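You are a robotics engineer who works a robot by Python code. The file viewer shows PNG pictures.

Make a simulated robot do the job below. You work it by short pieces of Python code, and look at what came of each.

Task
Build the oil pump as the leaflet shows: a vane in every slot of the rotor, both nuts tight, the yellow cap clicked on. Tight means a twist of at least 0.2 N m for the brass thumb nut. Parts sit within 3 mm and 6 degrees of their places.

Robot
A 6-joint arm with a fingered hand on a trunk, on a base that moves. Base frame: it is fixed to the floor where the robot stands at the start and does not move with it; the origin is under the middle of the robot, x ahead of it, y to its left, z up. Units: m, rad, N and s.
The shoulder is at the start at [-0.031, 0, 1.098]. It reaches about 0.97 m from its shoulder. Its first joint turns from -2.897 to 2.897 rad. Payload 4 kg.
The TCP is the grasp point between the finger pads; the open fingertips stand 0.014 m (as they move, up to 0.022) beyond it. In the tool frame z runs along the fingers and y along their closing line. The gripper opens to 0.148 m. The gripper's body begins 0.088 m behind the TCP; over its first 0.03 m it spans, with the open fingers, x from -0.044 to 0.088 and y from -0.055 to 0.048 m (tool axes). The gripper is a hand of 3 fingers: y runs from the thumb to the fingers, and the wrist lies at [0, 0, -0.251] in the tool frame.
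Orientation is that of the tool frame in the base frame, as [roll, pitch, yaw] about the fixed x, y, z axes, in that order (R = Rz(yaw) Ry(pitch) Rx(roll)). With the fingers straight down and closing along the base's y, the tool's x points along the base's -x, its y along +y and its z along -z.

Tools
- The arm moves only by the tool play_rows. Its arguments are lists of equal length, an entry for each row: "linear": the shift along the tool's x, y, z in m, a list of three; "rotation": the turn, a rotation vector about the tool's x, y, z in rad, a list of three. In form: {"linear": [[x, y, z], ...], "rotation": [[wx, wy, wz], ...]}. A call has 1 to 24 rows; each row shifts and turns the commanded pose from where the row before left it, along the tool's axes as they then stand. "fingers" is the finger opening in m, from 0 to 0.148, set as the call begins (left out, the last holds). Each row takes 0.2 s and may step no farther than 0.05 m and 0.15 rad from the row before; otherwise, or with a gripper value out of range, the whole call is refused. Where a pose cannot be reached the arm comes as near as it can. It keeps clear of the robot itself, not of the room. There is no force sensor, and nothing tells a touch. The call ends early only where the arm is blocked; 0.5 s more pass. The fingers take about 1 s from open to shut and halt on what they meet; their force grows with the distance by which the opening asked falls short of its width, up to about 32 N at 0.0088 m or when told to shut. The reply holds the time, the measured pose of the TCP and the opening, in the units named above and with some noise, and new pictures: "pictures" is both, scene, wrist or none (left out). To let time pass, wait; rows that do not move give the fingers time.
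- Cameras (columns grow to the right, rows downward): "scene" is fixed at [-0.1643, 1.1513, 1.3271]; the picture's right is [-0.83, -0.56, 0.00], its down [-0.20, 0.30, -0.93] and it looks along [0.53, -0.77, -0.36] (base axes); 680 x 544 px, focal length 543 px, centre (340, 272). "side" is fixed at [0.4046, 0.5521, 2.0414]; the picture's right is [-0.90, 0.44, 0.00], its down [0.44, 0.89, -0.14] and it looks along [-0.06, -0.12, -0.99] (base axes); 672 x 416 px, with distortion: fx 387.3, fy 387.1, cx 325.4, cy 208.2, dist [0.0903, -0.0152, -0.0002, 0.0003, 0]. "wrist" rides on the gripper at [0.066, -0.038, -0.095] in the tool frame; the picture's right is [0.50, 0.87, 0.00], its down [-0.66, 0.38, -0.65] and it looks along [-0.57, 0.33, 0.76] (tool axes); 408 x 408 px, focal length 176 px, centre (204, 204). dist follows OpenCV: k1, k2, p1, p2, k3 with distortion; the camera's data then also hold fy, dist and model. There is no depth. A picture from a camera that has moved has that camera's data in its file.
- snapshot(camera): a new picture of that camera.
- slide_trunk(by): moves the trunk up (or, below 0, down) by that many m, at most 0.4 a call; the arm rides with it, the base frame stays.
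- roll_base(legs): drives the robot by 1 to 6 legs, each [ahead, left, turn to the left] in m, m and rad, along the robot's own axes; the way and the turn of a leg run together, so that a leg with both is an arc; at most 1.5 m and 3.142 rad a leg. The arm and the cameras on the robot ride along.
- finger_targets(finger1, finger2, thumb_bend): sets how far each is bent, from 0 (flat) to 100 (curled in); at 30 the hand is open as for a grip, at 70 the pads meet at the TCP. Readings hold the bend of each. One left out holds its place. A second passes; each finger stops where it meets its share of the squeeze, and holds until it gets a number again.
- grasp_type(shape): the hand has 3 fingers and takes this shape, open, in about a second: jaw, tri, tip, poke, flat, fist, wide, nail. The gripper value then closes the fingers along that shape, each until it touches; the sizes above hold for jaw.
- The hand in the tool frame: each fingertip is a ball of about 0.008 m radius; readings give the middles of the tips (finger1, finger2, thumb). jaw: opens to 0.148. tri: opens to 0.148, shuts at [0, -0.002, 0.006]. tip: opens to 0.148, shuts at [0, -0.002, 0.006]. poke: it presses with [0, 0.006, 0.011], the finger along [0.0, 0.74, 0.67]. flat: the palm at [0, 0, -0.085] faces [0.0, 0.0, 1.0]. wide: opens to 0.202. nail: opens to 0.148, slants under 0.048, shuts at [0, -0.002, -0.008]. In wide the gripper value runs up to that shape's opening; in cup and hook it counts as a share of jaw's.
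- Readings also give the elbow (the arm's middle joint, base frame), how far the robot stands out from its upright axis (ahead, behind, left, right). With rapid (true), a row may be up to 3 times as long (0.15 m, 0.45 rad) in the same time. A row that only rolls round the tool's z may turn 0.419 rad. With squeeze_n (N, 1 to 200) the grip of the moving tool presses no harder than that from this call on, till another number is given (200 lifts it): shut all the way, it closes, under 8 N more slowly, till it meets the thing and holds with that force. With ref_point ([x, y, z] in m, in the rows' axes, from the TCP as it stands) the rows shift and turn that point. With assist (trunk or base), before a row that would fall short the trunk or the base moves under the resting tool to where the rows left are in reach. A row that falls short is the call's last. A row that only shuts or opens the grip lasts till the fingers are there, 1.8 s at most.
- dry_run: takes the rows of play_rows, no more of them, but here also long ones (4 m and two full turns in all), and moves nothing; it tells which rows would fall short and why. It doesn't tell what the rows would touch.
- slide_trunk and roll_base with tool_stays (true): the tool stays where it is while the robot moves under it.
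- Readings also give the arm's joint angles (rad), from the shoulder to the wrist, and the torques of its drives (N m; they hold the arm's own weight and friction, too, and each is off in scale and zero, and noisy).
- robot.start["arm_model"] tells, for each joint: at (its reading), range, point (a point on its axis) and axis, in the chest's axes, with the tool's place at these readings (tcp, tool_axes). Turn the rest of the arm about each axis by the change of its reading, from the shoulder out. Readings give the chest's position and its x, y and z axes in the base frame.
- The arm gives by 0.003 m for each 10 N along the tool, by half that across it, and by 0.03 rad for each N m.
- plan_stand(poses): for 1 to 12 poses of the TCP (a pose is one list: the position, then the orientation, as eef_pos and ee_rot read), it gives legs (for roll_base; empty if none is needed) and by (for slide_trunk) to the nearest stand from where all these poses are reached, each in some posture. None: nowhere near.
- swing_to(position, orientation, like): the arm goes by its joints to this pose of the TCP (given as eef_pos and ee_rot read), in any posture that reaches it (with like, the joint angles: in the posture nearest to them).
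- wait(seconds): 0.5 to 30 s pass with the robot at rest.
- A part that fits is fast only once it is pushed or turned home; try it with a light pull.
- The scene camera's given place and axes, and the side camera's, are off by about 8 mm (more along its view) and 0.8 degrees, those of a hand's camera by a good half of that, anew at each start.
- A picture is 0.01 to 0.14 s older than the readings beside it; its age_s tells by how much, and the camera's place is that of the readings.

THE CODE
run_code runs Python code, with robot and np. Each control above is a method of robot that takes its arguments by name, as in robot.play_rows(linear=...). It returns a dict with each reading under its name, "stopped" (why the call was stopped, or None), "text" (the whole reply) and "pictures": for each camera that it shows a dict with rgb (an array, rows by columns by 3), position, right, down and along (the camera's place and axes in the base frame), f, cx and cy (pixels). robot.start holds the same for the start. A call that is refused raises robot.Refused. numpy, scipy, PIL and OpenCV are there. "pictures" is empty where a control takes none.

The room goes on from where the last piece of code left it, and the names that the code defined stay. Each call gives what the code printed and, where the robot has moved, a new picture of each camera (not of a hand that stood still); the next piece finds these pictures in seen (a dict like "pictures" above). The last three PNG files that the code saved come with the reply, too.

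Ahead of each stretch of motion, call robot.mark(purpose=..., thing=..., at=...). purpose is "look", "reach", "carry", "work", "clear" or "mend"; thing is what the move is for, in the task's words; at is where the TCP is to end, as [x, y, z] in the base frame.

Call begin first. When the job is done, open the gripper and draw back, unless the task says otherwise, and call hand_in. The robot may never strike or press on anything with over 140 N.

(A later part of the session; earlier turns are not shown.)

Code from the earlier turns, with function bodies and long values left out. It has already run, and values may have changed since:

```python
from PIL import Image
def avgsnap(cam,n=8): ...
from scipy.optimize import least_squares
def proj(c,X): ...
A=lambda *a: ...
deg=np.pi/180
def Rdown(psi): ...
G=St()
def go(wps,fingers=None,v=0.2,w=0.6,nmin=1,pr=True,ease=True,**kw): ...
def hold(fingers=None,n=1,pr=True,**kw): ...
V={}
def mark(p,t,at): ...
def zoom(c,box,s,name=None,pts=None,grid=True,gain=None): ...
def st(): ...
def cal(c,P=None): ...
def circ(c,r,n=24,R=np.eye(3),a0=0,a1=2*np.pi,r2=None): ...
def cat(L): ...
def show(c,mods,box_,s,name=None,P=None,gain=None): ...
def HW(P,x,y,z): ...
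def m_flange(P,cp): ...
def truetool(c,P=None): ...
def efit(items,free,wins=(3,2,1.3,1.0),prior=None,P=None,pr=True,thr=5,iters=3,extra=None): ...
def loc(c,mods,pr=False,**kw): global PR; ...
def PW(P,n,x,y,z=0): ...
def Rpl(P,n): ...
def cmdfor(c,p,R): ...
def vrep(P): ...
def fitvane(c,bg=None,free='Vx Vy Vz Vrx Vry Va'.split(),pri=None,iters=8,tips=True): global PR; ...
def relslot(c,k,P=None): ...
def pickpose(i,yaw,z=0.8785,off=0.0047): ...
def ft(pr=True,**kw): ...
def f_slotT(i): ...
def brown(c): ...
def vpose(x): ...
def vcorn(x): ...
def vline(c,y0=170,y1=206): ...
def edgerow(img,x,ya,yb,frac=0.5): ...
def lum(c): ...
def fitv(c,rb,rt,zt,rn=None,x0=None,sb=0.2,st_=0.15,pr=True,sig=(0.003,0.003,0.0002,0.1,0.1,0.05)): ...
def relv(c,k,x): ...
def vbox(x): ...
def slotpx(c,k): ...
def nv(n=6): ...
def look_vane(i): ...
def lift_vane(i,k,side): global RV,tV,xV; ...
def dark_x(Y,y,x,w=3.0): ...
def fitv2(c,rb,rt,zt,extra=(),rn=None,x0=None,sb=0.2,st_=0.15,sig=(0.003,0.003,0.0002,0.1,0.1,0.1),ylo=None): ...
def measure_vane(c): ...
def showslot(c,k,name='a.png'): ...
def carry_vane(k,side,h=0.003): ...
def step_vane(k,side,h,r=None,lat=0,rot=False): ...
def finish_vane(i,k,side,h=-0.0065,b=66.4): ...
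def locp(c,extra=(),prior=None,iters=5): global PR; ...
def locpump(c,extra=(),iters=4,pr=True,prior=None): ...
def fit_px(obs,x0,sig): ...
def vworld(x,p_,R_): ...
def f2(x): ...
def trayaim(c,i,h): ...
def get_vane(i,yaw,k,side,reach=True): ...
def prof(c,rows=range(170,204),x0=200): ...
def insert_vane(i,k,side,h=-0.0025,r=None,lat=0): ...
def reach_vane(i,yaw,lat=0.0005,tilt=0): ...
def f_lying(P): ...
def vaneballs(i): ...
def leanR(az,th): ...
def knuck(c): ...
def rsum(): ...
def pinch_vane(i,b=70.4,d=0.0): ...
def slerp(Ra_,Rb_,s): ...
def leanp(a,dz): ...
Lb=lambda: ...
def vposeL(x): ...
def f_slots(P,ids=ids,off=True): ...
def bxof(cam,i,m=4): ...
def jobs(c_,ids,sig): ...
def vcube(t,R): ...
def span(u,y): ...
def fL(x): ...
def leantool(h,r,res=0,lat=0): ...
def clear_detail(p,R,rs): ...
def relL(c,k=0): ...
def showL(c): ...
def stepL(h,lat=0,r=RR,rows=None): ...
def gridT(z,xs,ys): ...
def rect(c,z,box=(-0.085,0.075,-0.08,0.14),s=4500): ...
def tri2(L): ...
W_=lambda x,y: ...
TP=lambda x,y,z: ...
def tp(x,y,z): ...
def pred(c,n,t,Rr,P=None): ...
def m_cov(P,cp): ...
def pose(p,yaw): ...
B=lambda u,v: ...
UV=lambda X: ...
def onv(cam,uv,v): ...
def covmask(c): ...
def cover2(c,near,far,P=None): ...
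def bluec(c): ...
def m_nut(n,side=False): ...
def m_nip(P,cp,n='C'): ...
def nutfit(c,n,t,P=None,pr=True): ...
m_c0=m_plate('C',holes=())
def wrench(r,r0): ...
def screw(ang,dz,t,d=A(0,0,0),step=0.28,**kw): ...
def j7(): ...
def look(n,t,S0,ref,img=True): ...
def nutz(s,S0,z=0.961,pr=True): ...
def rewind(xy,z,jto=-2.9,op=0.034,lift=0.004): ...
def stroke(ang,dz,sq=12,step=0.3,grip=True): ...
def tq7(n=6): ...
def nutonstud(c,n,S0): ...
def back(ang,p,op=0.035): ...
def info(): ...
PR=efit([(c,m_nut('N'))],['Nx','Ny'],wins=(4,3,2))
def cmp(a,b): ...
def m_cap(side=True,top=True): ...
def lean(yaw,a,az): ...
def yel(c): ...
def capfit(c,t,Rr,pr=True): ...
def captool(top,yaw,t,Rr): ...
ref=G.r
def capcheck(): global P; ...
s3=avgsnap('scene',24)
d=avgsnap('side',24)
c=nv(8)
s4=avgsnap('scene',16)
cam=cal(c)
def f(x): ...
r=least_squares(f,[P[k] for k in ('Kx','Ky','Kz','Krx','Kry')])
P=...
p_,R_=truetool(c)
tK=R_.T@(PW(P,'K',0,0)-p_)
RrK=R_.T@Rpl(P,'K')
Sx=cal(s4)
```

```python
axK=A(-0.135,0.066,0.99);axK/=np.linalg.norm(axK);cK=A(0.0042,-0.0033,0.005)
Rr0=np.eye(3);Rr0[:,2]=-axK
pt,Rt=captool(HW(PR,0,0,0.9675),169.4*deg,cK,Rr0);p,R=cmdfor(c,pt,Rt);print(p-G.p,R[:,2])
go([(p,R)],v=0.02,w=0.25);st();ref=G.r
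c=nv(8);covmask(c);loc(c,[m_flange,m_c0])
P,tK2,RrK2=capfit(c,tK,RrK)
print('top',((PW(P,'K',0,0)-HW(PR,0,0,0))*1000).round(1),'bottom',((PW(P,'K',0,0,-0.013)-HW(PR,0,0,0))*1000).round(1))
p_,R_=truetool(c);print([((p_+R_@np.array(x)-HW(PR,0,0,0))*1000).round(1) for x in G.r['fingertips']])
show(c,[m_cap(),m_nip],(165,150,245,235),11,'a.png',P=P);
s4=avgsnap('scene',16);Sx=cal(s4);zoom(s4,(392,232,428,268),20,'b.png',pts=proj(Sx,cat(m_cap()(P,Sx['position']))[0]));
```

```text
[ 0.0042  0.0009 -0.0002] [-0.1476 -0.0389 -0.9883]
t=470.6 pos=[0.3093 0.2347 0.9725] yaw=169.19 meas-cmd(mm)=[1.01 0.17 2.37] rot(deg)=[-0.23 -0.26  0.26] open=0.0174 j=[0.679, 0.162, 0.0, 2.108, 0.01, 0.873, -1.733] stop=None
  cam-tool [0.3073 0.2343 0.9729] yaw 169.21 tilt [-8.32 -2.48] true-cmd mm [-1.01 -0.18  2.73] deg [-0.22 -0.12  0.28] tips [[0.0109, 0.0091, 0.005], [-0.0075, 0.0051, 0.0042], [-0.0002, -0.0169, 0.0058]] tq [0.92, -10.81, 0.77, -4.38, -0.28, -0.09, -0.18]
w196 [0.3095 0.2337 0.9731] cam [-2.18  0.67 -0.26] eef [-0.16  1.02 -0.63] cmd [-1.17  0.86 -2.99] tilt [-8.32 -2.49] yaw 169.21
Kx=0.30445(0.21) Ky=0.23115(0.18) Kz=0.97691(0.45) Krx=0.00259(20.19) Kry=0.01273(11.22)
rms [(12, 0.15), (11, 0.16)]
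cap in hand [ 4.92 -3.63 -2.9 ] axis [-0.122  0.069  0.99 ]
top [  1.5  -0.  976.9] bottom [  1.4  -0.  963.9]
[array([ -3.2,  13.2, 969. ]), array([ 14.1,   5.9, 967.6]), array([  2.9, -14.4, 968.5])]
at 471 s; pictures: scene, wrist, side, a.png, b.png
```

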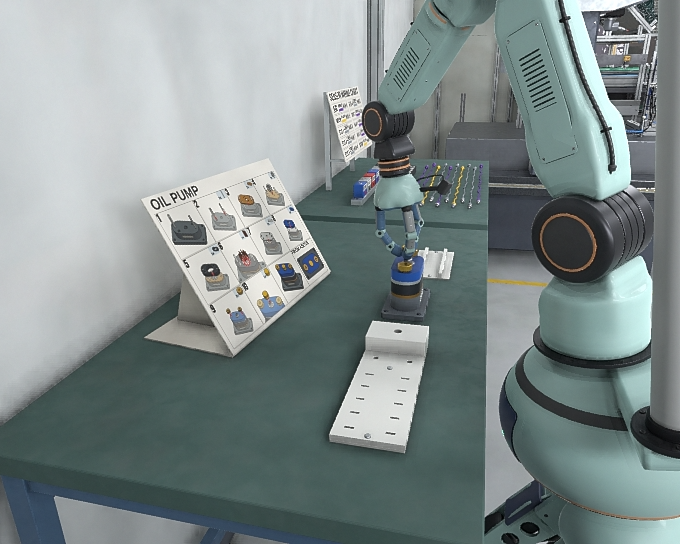

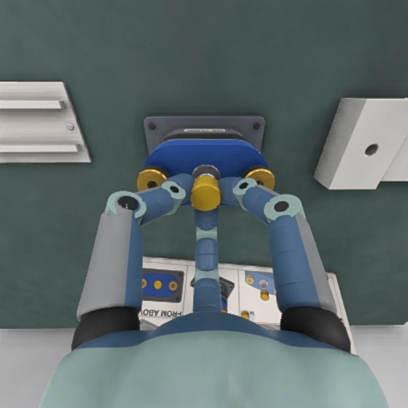

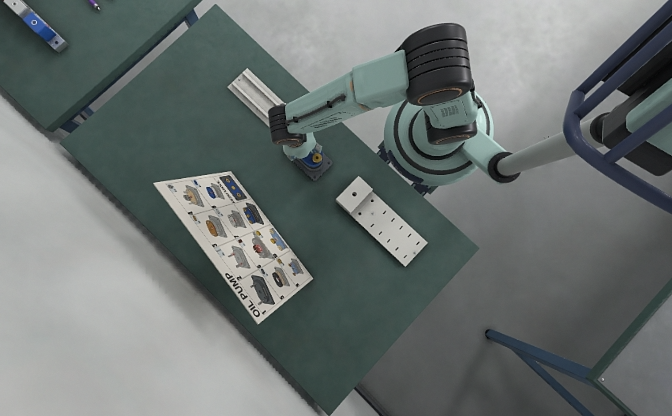

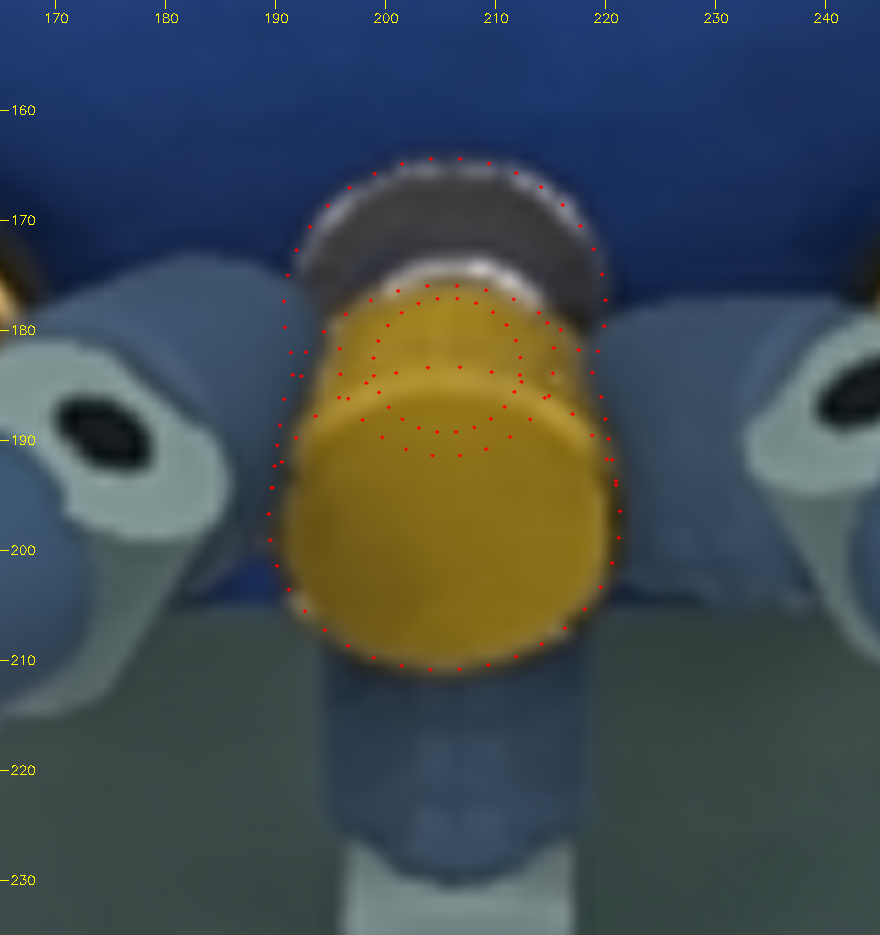

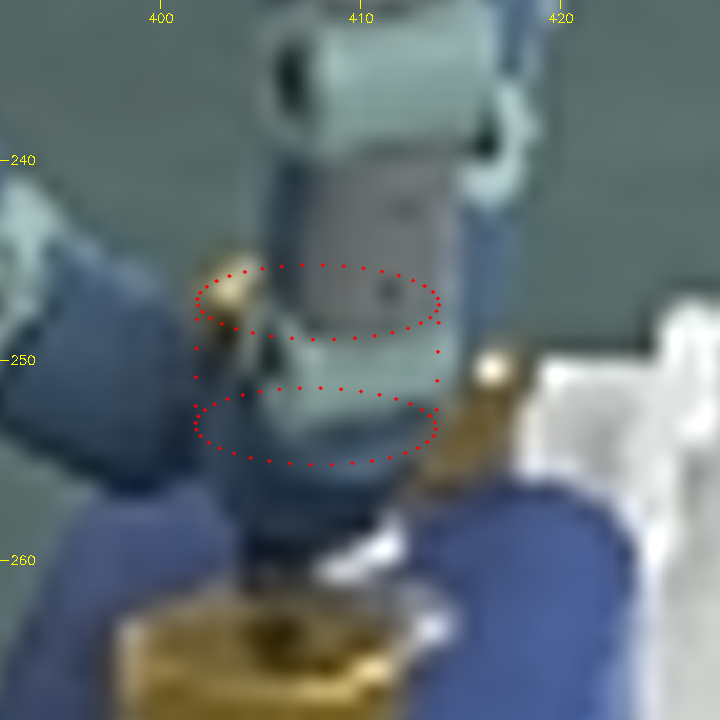

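```python
d=A(-0.0010,-0.0001,0)
go([(G.p+d+A(0,0,-0.004),None,0.015),(G.p+d+A(0,0,-0.0135),None,0.01)]);st();print(wrench(G.r,ref))
c=nv(8);covmask(c);loc(c,[m_flange,m_c0])
P,tK3,RrK3=capfit(c,tK2,RrK2)
print('top',((PW(P,'K',0,0)-HW(PR,0,0,0))*1000).round(1),'bottom',((PW(P,'K',0,0,-0.013)-HW(PR,0,0,0))*1000).round(1))
p_,R_=truetool(c);print([((p_+R_@np.array(x)-HW(PR,0,0,0))*1000).round(1) for x in G.r['fingertips']])
show(c,[m_cap()],(165,150,245,235),11,'a.png',P=P);
s4=avgsnap('scene',16);Sx=cal(s4);zoom(s4,(392,232,428,268),20,'b.png',pts=proj(Sx,cat(m_cap()(P,Sx['position']))[0]));
```

```text
t=472.5 pos=[0.3072 0.235  0.9599] yaw=169.19 meas-cmd(mm)=[-0.09  0.57  3.27] rot(deg)=[-0.23 -0.26  0.26] open=0.0185 j=[0.677, 0.183, 0.0, 2.124, 0.01, 0.836, -1.731] stop=None
  cam-tool [0.3079 0.2343 0.9598] yaw 169.20 tilt [-8.31 -2.51] true-cmd mm [ 0.62 -0.14  3.14] deg [-0.24 -0.14  0.27] tips [[0.0118, 0.009, 0.0054], [-0.0094, 0.0062, 0.0036], [-0.0002, -0.0183, 0.0063]] tq [0.52, -9.84, 0.61, -2.87, -0.28, -0.1, -0.12]
(array([0.6, 0.1, 4.2]), np.float64(0.06))
w197 [0.308  0.2337 0.9598] cam [-0.08  0.55  0.01] eef [-0.79  1.26  0.14] cmd [-0.7   0.69 -3.12] tilt [-8.31 -2.51] yaw 169.19
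Kx=0.30504(0.21) Ky=0.23183(0.12) Kz=0.96410(0.39) Krx=-0.00775(19.57) Kry=0.07105(11.01)
rms [(16, 0.13), (15, 0.44)]
cap in hand [ 3.11 -2.7  -3.78] axis [-0.067  0.049  0.997]
top [  2.1   0.6 964.1] bottom [  1.2   0.5 951.1]
[array([ -5.6,  13.3, 955.4]), array([ 14.8,   6.7, 954.5]), array([  1.1, -15.7, 954.8])]
at 472 s; pictures: scene, wrist, side, a.png, b.png
```

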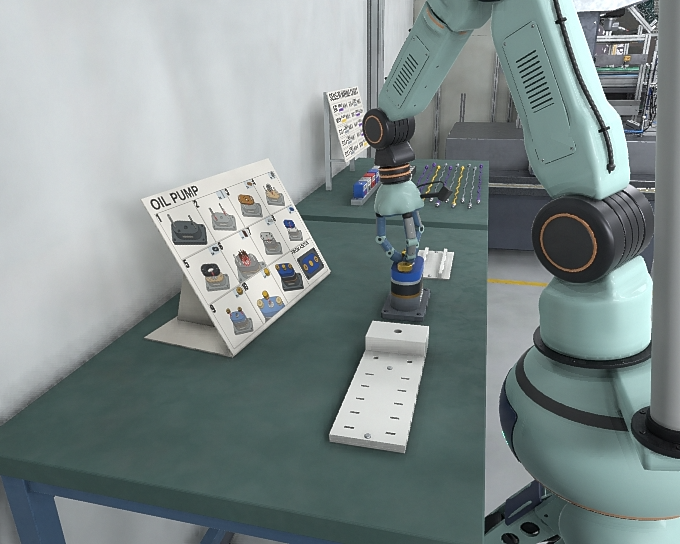

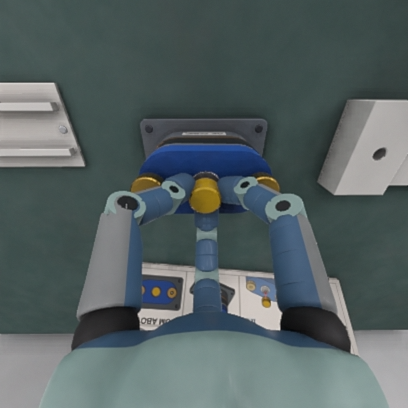

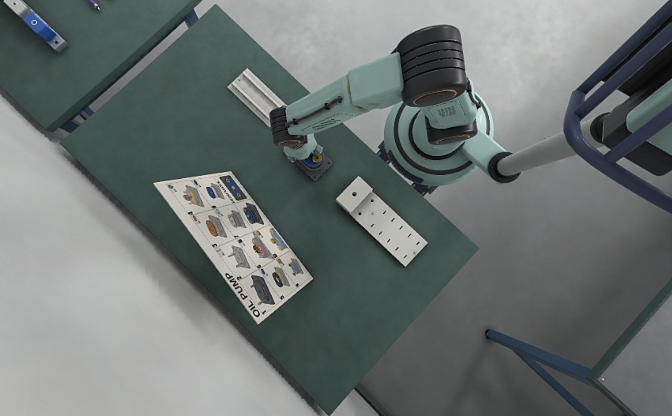

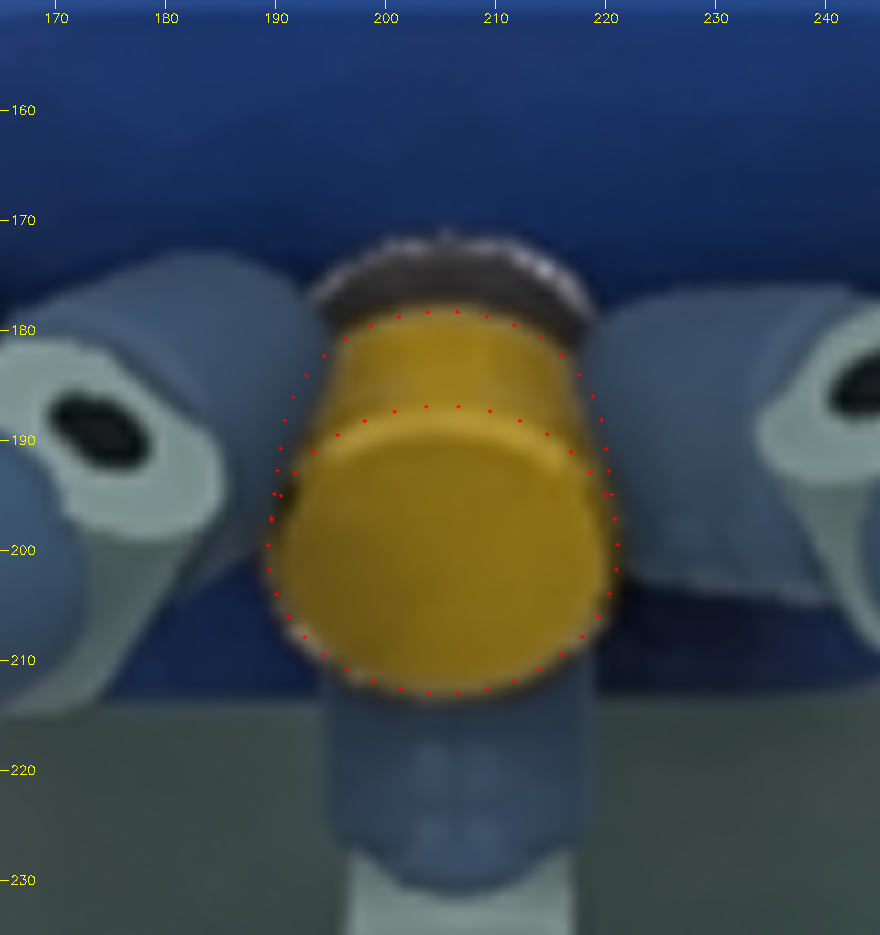

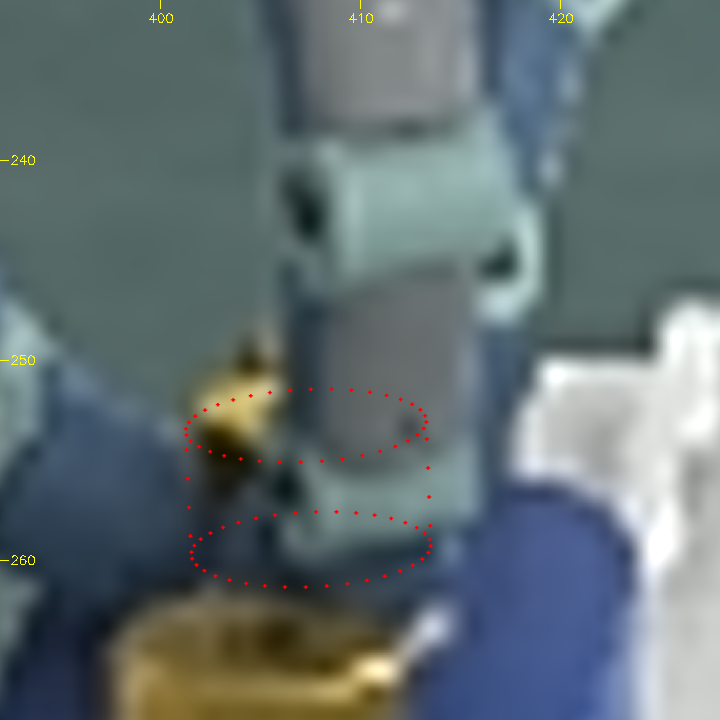

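```python
hold(fingers=0.033,n=2);st();print(wrench(G.r,ref))
G.kz=0.961
c=capcheck()
s5=avgsnap('scene',16);Sx=cal(s5);zoom(s5,(392,236,428,272),20,'b.png',pts=proj(Sx,cat(m_cap()(P,Sx['position']))[0]));
```

```text
t=473.6 pos=[0.3076 0.2351 0.9599] yaw=169.25 meas-cmd(mm)=[0.31 0.67 3.27] rot(deg)=[-0.12 -0.28  0.3 ] open=0.0336 j=[0.677, 0.183, 0.0, 2.126, 0.014, 0.834, -1.733] stop=None
  cam-tool [0.3081 0.2347 0.9592] yaw 169.26 tilt [-8.1  -2.52] true-cmd mm [0.79 0.31 2.55] deg [-0.25 -0.35  0.32] tips [[0.0206, 0.0121, 0.0061], [-0.0209, 0.0111, 0.0054], [0.0001, -0.0239, 0.006]] tq [1.1, -9.54, 0.61, -2.74, -0.38, 0.08, -0.2]
(array([1.4, 0.4, 3.9]), np.float64(-0.02))
w198 [0.3084 0.234  0.9596] cam [-0.35  0.73 -0.42] eef [-0.83  1.09  0.3 ] cmd [-1.14  0.43 -2.96] tilt [-8.1  -2.52] yaw 169.25
Kx=0.30256(0.18) Ky=0.23149(0.11) Kz=0.95856(0.38)
rms [(25, 0.17)]
at 474 s; pictures: scene, wrist, side, a.png, b.png
```

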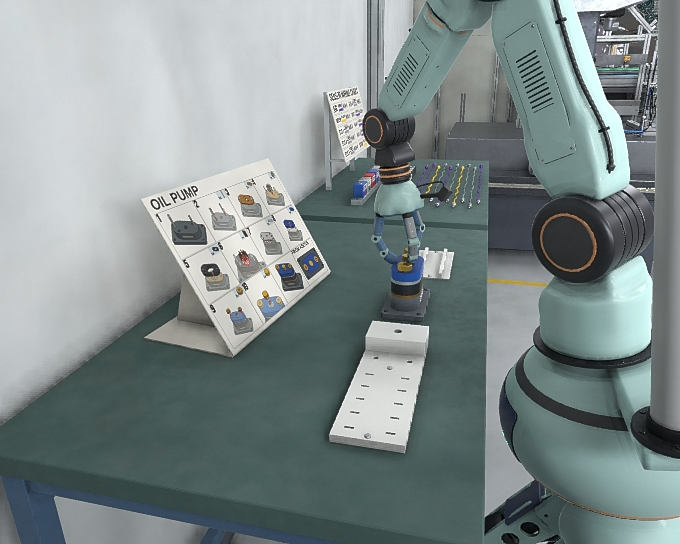

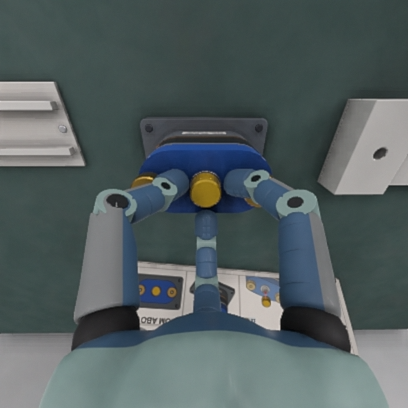

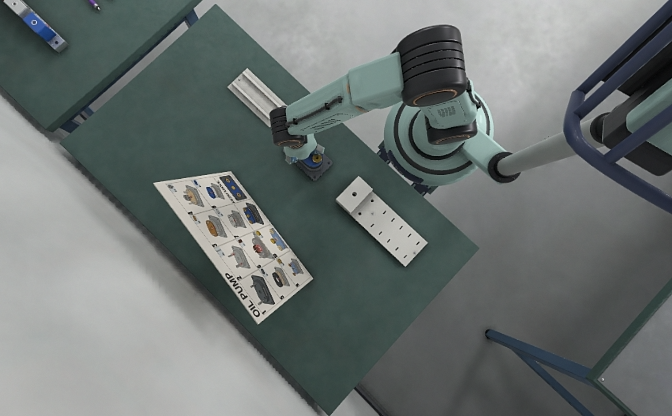

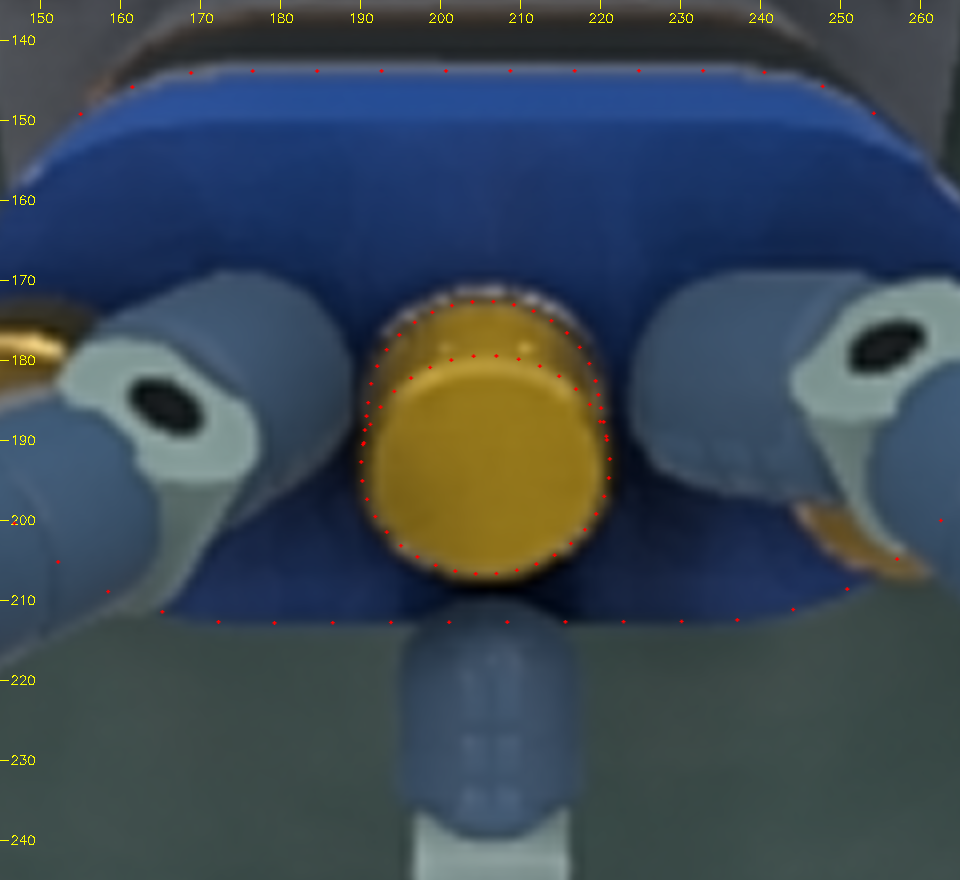

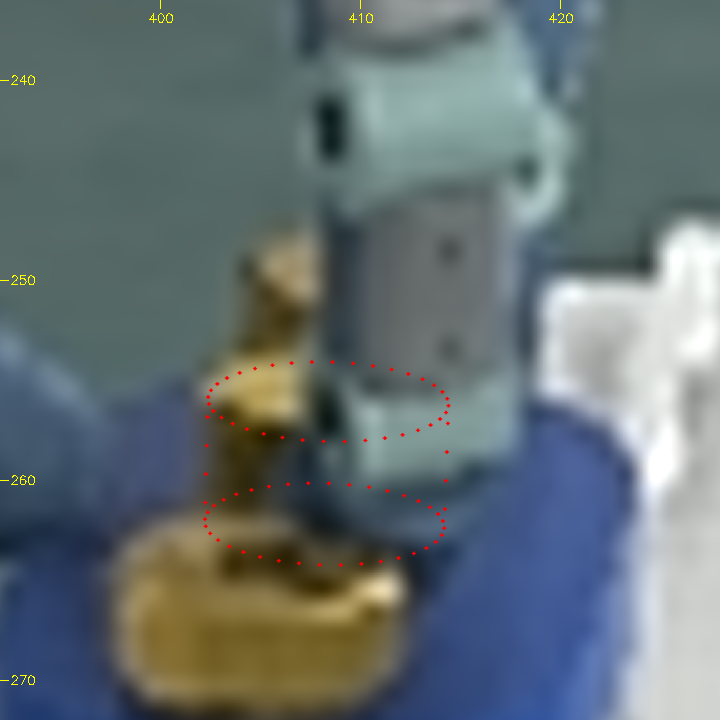

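```python
R0=G.R.copy();p,R=cmdfor(c,HW(PR,0,0,0.980),Rdown(169.4*deg));p+=A(0.0005,0,0)
go([(G.p+A(-0.001,-0.0005,0.012),slerp(R0,R,0.2)),(p,R)],v=0.04,w=0.3);st()
mark('work','yellow cap',HW(PR,0,0,0.968))
hold(fingers=0.002,squeeze_n=12);st();ref=G.r
c=nv(6);covmask(c);p_,R_=loc(c,[m_flange,m_c0])
print([((p_+R_@np.array(x)-HW(PR,0,0,0))*1000).round(1) for x in G.r['fingertips']])
zoom(c,(145,135,265,245),8,'a.png');
s6=avgsnap('scene',16);zoom(s6,(388,232,428,272),18,'b.png');
```

```text
t=475.0 pos=[0.3032 0.2317 0.9771] yaw=169.19 meas-cmd(mm)=[0.91 0.09 0.06] rot(deg)=[-0.16 -0.15  0.06] open=0.0335 j=[0.761, 0.08, 0.0, 2.208, 0.161, 0.752, -1.913] stop=None
  cam-tool [0.3039 0.2308 0.9774] yaw 169.16 tilt [-0.23  0.26] true-cmd mm [ 1.6  -0.78  0.39] deg [-0.03 -0.13  0.02] tips [[0.0206, 0.0121, 0.0061], [-0.0215, 0.0122, 0.0063], [0.0001, -0.0239, 0.006]] tq [1.14, -9.48, 0.69, -4.34, -0.15, -0.31, -0.19]
t=476.7 pos=[0.3031 0.2319 0.977 ] yaw=169.19 meas-cmd(mm)=[ 0.81  0.29 -0.04] rot(deg)=[-0.15 -0.09  0.06] open=0.0002 j=[0.759, 0.08, 0.0, 2.206, 0.159, 0.754, -1.913] stop=None
  cam-tool [0.3038 0.231  0.9772] yaw 169.17 tilt [-0.31  0.27] true-cmd mm [ 1.56 -0.65  0.19] deg [-0.02 -0.04  0.03] tips [[0.0065, 0.0044, 0.0074], [-0.0074, 0.004, 0.0076], [0.0001, -0.0054, 0.0062]] tq [0.6, -9.5, 0.75, -4.53, -0.18, -0.27, -0.16]
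w199 [0.3036 0.2305 0.9785] cam [ 0.2   0.45 -1.22] eef [-0.55  1.39 -1.45] cmd [-1.36  1.1  -1.41] tilt [-0.31  0.27] yaw 169.17
[array([ -4.9,   4.9, 971.1]), array([  8.7,   1.9, 970.8]), array([ -0.4,  -5.9, 972.2])]
at 477 s; pictures: scene, wrist, side, a.png, b.png
```

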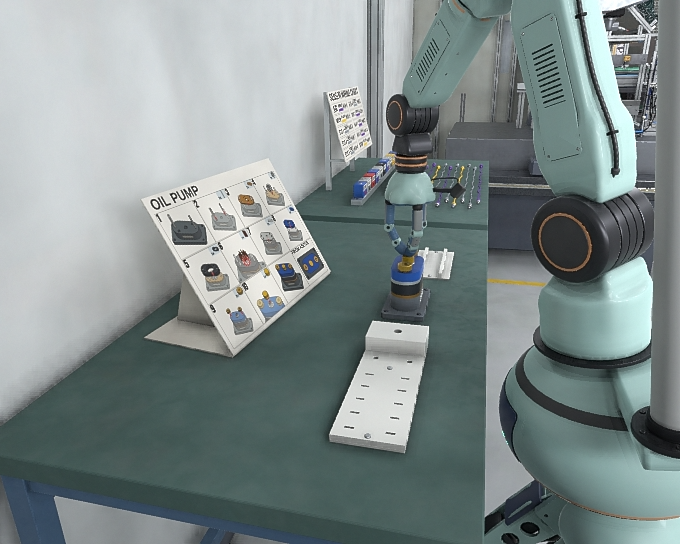

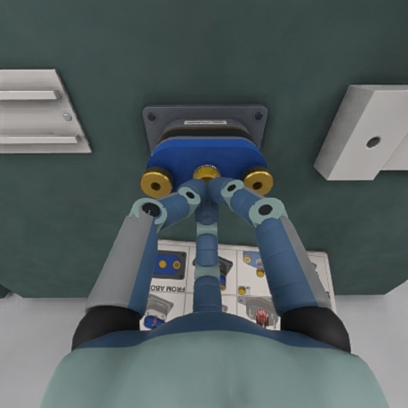

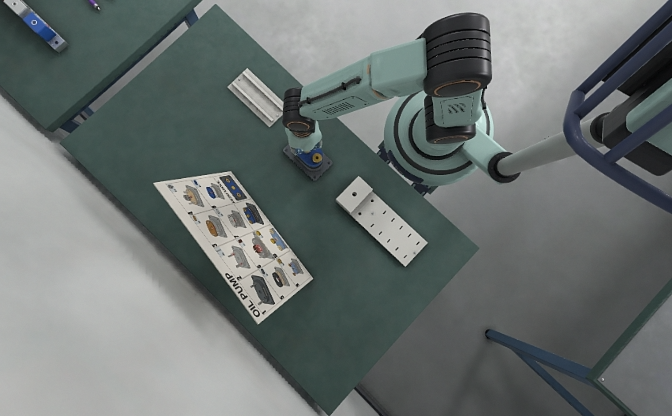

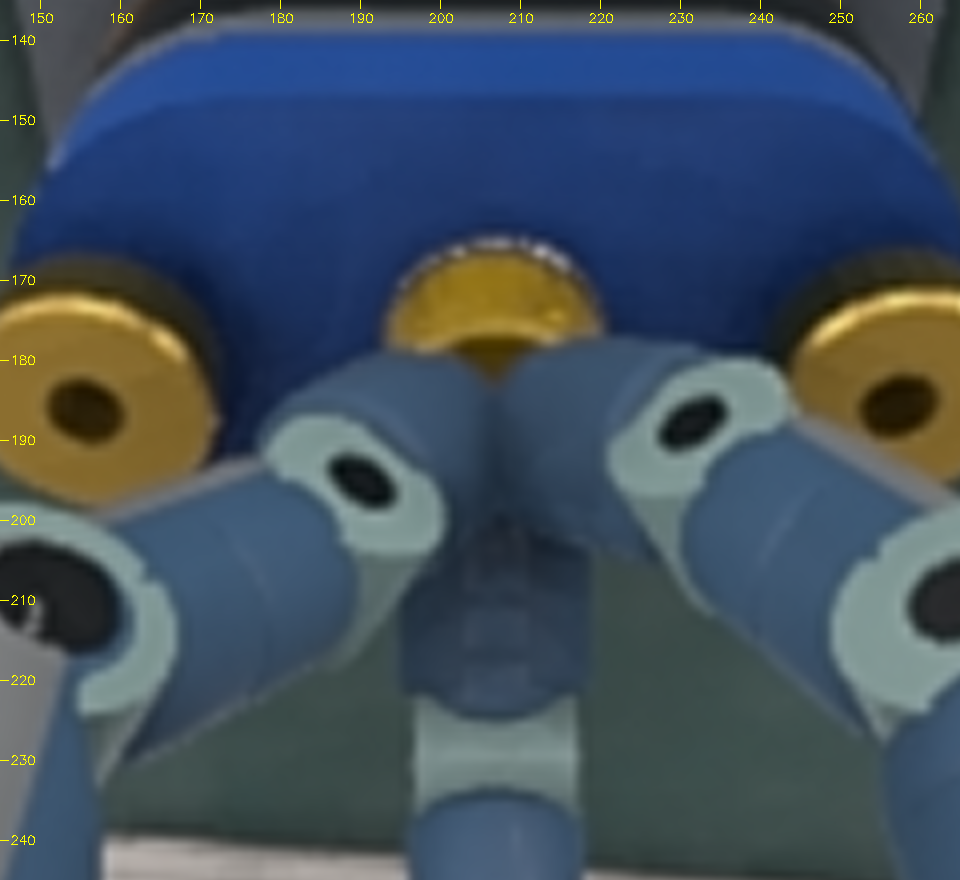

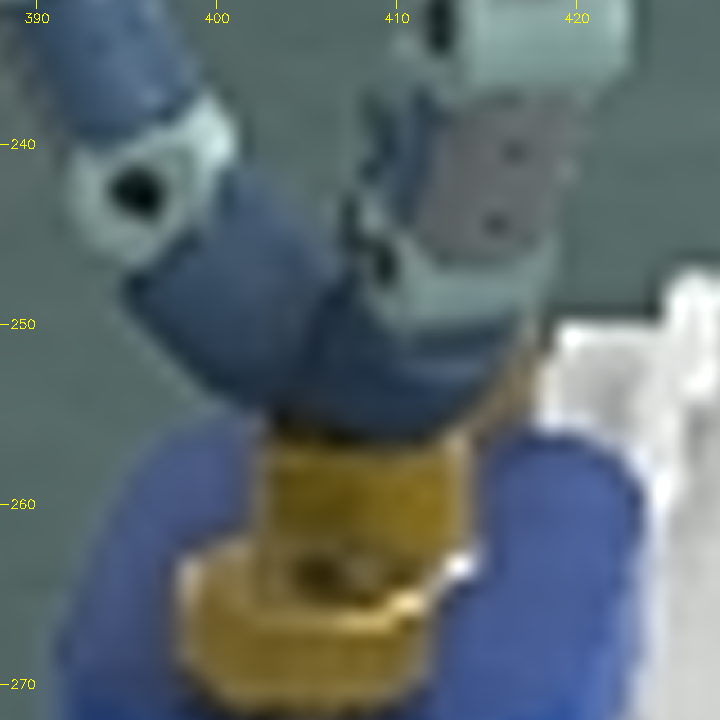

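```python
zc0=G.p.copy()
go([(G.p+A(-0.0009,-0.0002,-0.004),None,0.015),(G.p+A(-0.0009,-0.0002,-0.0125),None,0.01)]);st();F=wrench(G.r,ref)[0];print(F)
c=nv(6);covmask(c);p_,R_=loc(c,[m_flange,m_c0])
print([((p_+R_@np.array(x)-HW(PR,0,0,0))*1000).round(1) for x in G.r['fingertips']])
zoom(c,(175,150,240,205),14,'a.png');
s7=avgsnap('scene',16);Image.fromarray(np.hstack([zoom(x,(392,240,424,272),16) for x in (s6,s7)])).save('b.png')
```

```text
t=478.4 pos=[0.3    0.2314 0.9733] yaw=169.31 meas-cmd(mm)=[-1.39 -0.01  8.76] rot(deg)=[-0.19 -0.32  0.17] open=0.0002 j=[0.761, 0.087, 0.0, 2.217, 0.164, 0.735, -1.918] stop=None
  cam-tool [0.3017 0.2316 0.9734] yaw 169.35 tilt [-0.18  0.21] true-cmd mm [0.3  0.18 8.83] deg [-0.09 -0.18  0.22] tips [[0.0057, 0.0039, 0.0062], [-0.0061, 0.0044, 0.006], [-0.0003, -0.0051, 0.006]] tq [0.9, -2.83, 0.47, 1.67, -0.36, -0.11, -0.22]
[ 1.3  0.7 20.3]
w200 [0.3016 0.2303 0.9739] cam [ 0.06  1.27 -0.55] eef [-1.62  1.08 -0.61] cmd [-0.23  1.09 -9.37] tilt [-0.17  0.21] yaw 169.35
[array([ -6.2,   4. , 967.7]), array([  5.5,   2.4, 967.9]), array([ -2. ,  -5.9, 967.9])]
at 478 s; pictures: scene, wrist, side, a.png, b.png
```

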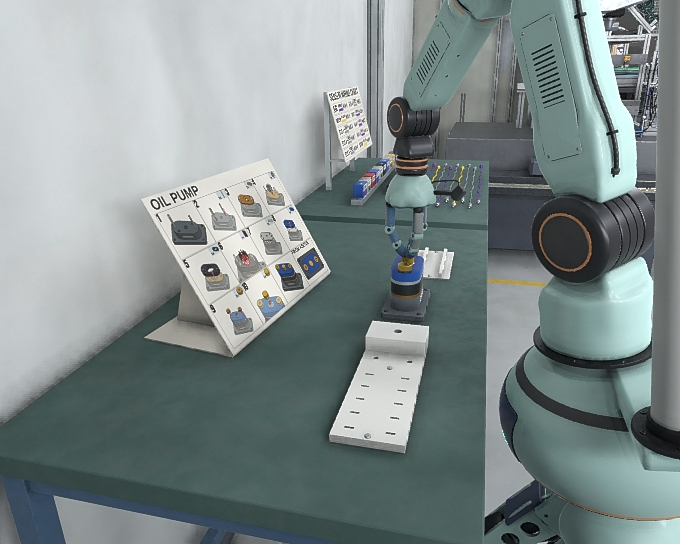

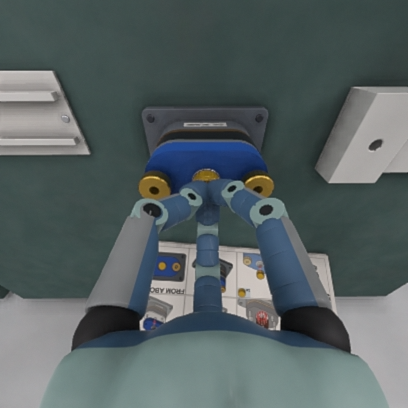

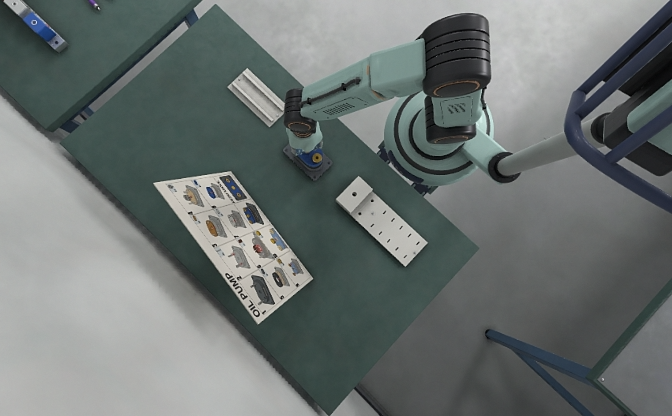

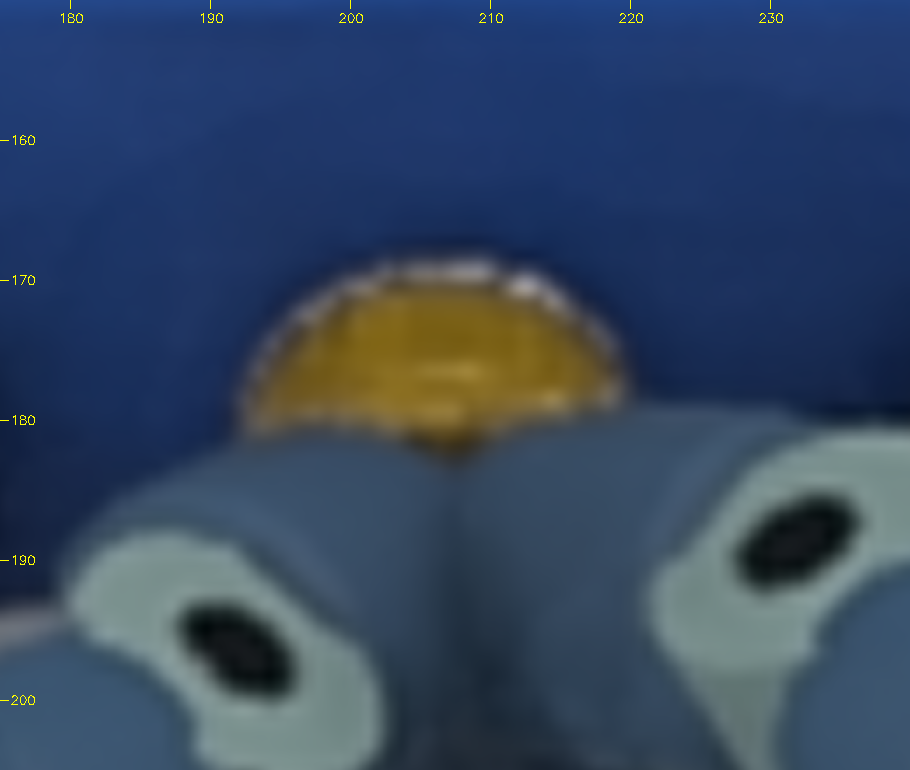

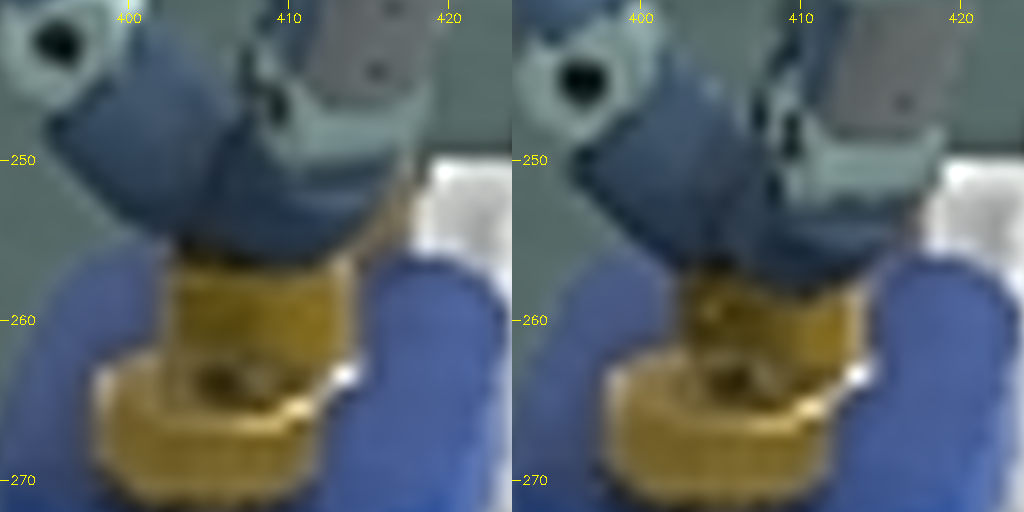

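```python
go([(G.p+A(0.0004,0,-0.004),None,0.01)]);st();print(wrench(G.r,ref))
s8=avgsnap('scene',12)
go([(A(G.p[0]+0.0002,G.p[1]+0.0002,zc0[2]),None,0.03)]);st();print(wrench(G.r,ref))
c=nv(8);covmask(c);p_,R_=loc(c,[m_flange,m_c0])
s9=avgsnap('scene',16);Image.fromarray(np.hstack([zoom(x,(392,240,424,272),14) for x in (s6,s8,s9)])).save('b.png')
Image.fromarray(np.hstack([zoom(V[n],(185,155,230,195),12) for n in ('w199',f'w{G.n}')])).save('a.png')
```

```text
t=479.3 pos=[0.3    0.2314 0.9732] yaw=169.25 meas-cmd(mm)=[-1.79 -0.01 12.66] rot(deg)=[-0.15 -0.38  0.11] open=0.0002 j=[0.759, 0.087, 0.0, 2.217, 0.162, 0.733, -1.915] stop=None
  cam-tool [0.3017 0.2316 0.9733] yaw 169.33 tilt [-0.13  0.12] true-cmd mm [-0.11  0.21 12.76] deg [-0.17 -0.23  0.2 ] tips [[0.0057, 0.0039, 0.0062], [-0.0061, 0.0044, 0.006], [-0.0003, -0.0051, 0.006]] tq [-0.46, 1.03, 0.52, 3.33, -0.19, -0.39, -0.11]
(array([-0.4,  0.2, 30.4]), np.float64(0.05))
t=480.8 pos=[0.3008 0.232  0.978 ] yaw=169.25 meas-cmd(mm)=[-1.19  0.39  0.96] rot(deg)=[0.01 0.11 0.11] open=0.0002 j=[0.761, 0.077, 0.0, 2.211, 0.161, 0.754, -1.913] stop=None
  cam-tool [0.2999 0.2308 0.9793] yaw 169.28 tilt [-0.17  0.38] true-cmd mm [-2.06 -0.83  2.31] deg [ 0.09 -0.18  0.14] tips [[0.0057, 0.0039, 0.0062], [-0.0061, 0.0044, 0.006], [-0.0003, -0.0051, 0.006]] tq [0.74, -9.38, 0.6, -4.91, -0.16, -0.16, -0.14]
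(array([ 0.3, -0.3, -1.3]), np.float64(0.02))
w201 [0.3013 0.2304 0.9794] cam [-1.36  0.4  -0.01] eef [-0.48  1.62 -1.36] cmd [ 0.7   1.23 -2.32] tilt [-0.16  0.38] yaw 169.27
at 481 s; pictures: scene, wrist, side, b.png, a.png
```

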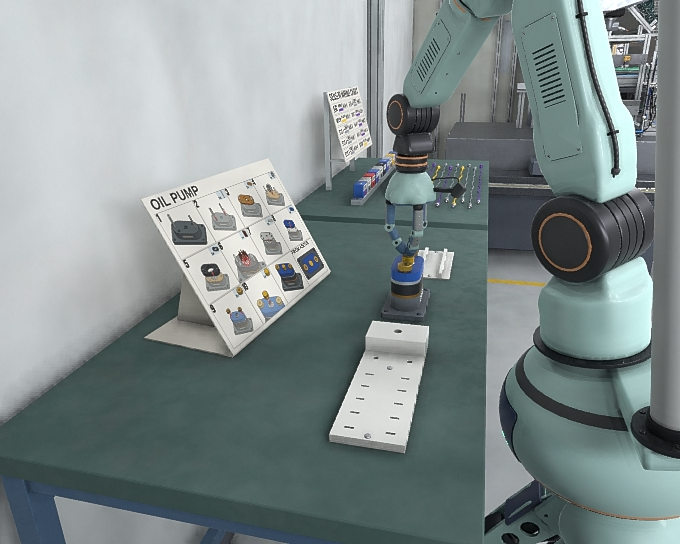

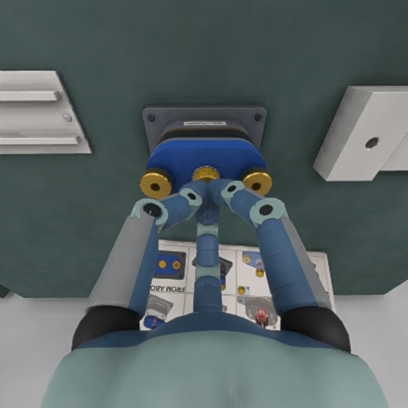

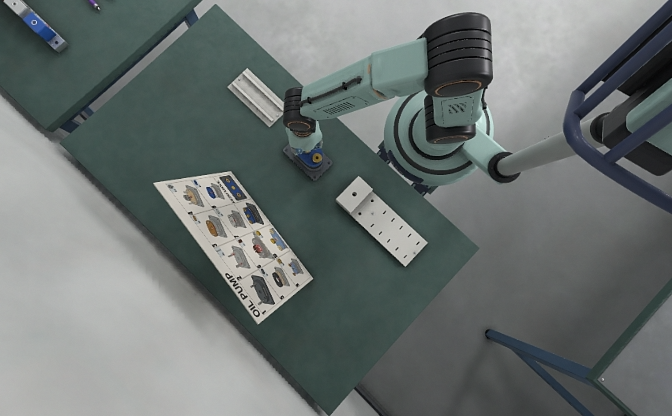

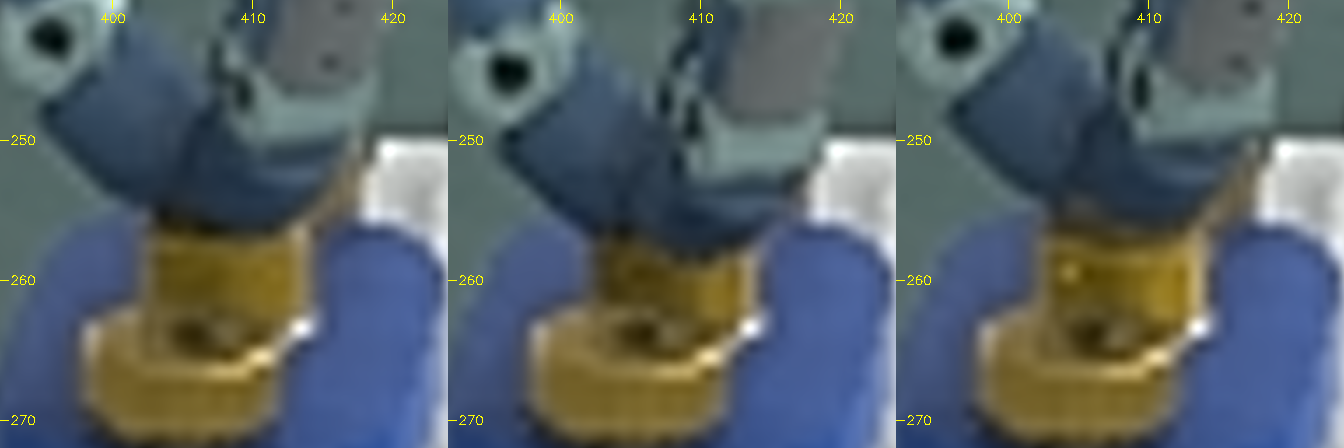

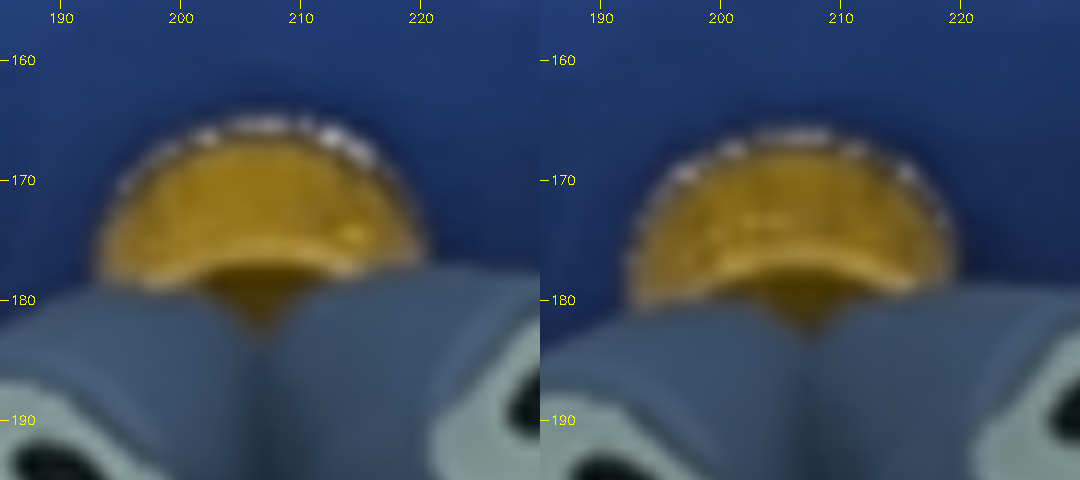

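```python
p,R=cmdfor(c,HW(PR,0,0,0.9598),Rdown(169.4*deg));p[2]+=0.0004
hold(fingers=0.034,pr=False)
go([(A(p[0],p[1],p[2]+0.012),R),(p,R)],v=0.03);st();ref=G.r
G.kz=0.958;c=capcheck();print(((truetool(c)[0]-HW(PR,0,0,0))*1000).round(1))
sA=avgsnap('scene',16)
hold(fingers=0.0205,squeeze_n=5);info()
c=capcheck()
```

```text
t=483.2 pos=[0.3042 0.2317 0.9597] yaw=169.25 meas-cmd(mm)=[ 0.57 -0.72  1.82] rot(deg)=[ 0.   -0.18 -0.01] open=0.032 j=[0.749, 0.115, 0.0, 2.231, 0.162, 0.688, -1.909] stop=None
  cam-tool [0.3042 0.2309 0.9594] yaw 169.23 tilt [ 0.13 -0.13] true-cmd mm [ 0.52 -1.53  1.53] deg [-0.03 -0.32 -0.04] tips [[0.0225, 0.0134, 0.006], [-0.0212, 0.0121, 0.006], [0.0004, -0.0254, 0.0062]] tq [0.7, -10.09, 0.76, -3.97, -0.15, -0.32, -0.14]
w202 [0.3036 0.2309 0.9595] cam [ 0.54  0.   -0.13] eef [0.59 0.82 0.16] cmd [ 0.02  1.53 -1.66] tilt [ 0.13 -0.12] yaw 169.22
Kx=0.30260(0.20) Ky=0.23137(0.09) Kz=0.95723(0.30)
rms [(39, 0.25)]
[  0.7  -0.3 959.5]
t=484.1 pos=[0.3038 0.2317 0.9599] yaw=169.25 meas-cmd(mm)=[ 0.17 -0.72  2.02] rot(deg)=[ 0.   -0.18 -0.01] open=0.02 j=[0.749, 0.115, 0.0, 2.231, 0.162, 0.689, -1.909] stop=None
484.1 yaw 169.3 twist 0.04 r [19.6 18.1 19. ] ang [ 31. 151. -90.] z [6.7 6.5 6.5] open 0.02 F [ 0.1  0.1 -2.1]
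w203 [0.3034 0.231  0.9598] cam [ 0.41 -0.05 -0.16] eef [0.37 0.67 0.15] cmd [ 0.2   1.38 -1.88] tilt [ 0.12 -0.11] yaw 169.22
Kx=0.30280(0.28) Ky=0.23136(0.14) Kz=0.95723(0.46)
rms [(12, 0.16)]
at 484 s; pictures: scene, wrist, side, a.png
```

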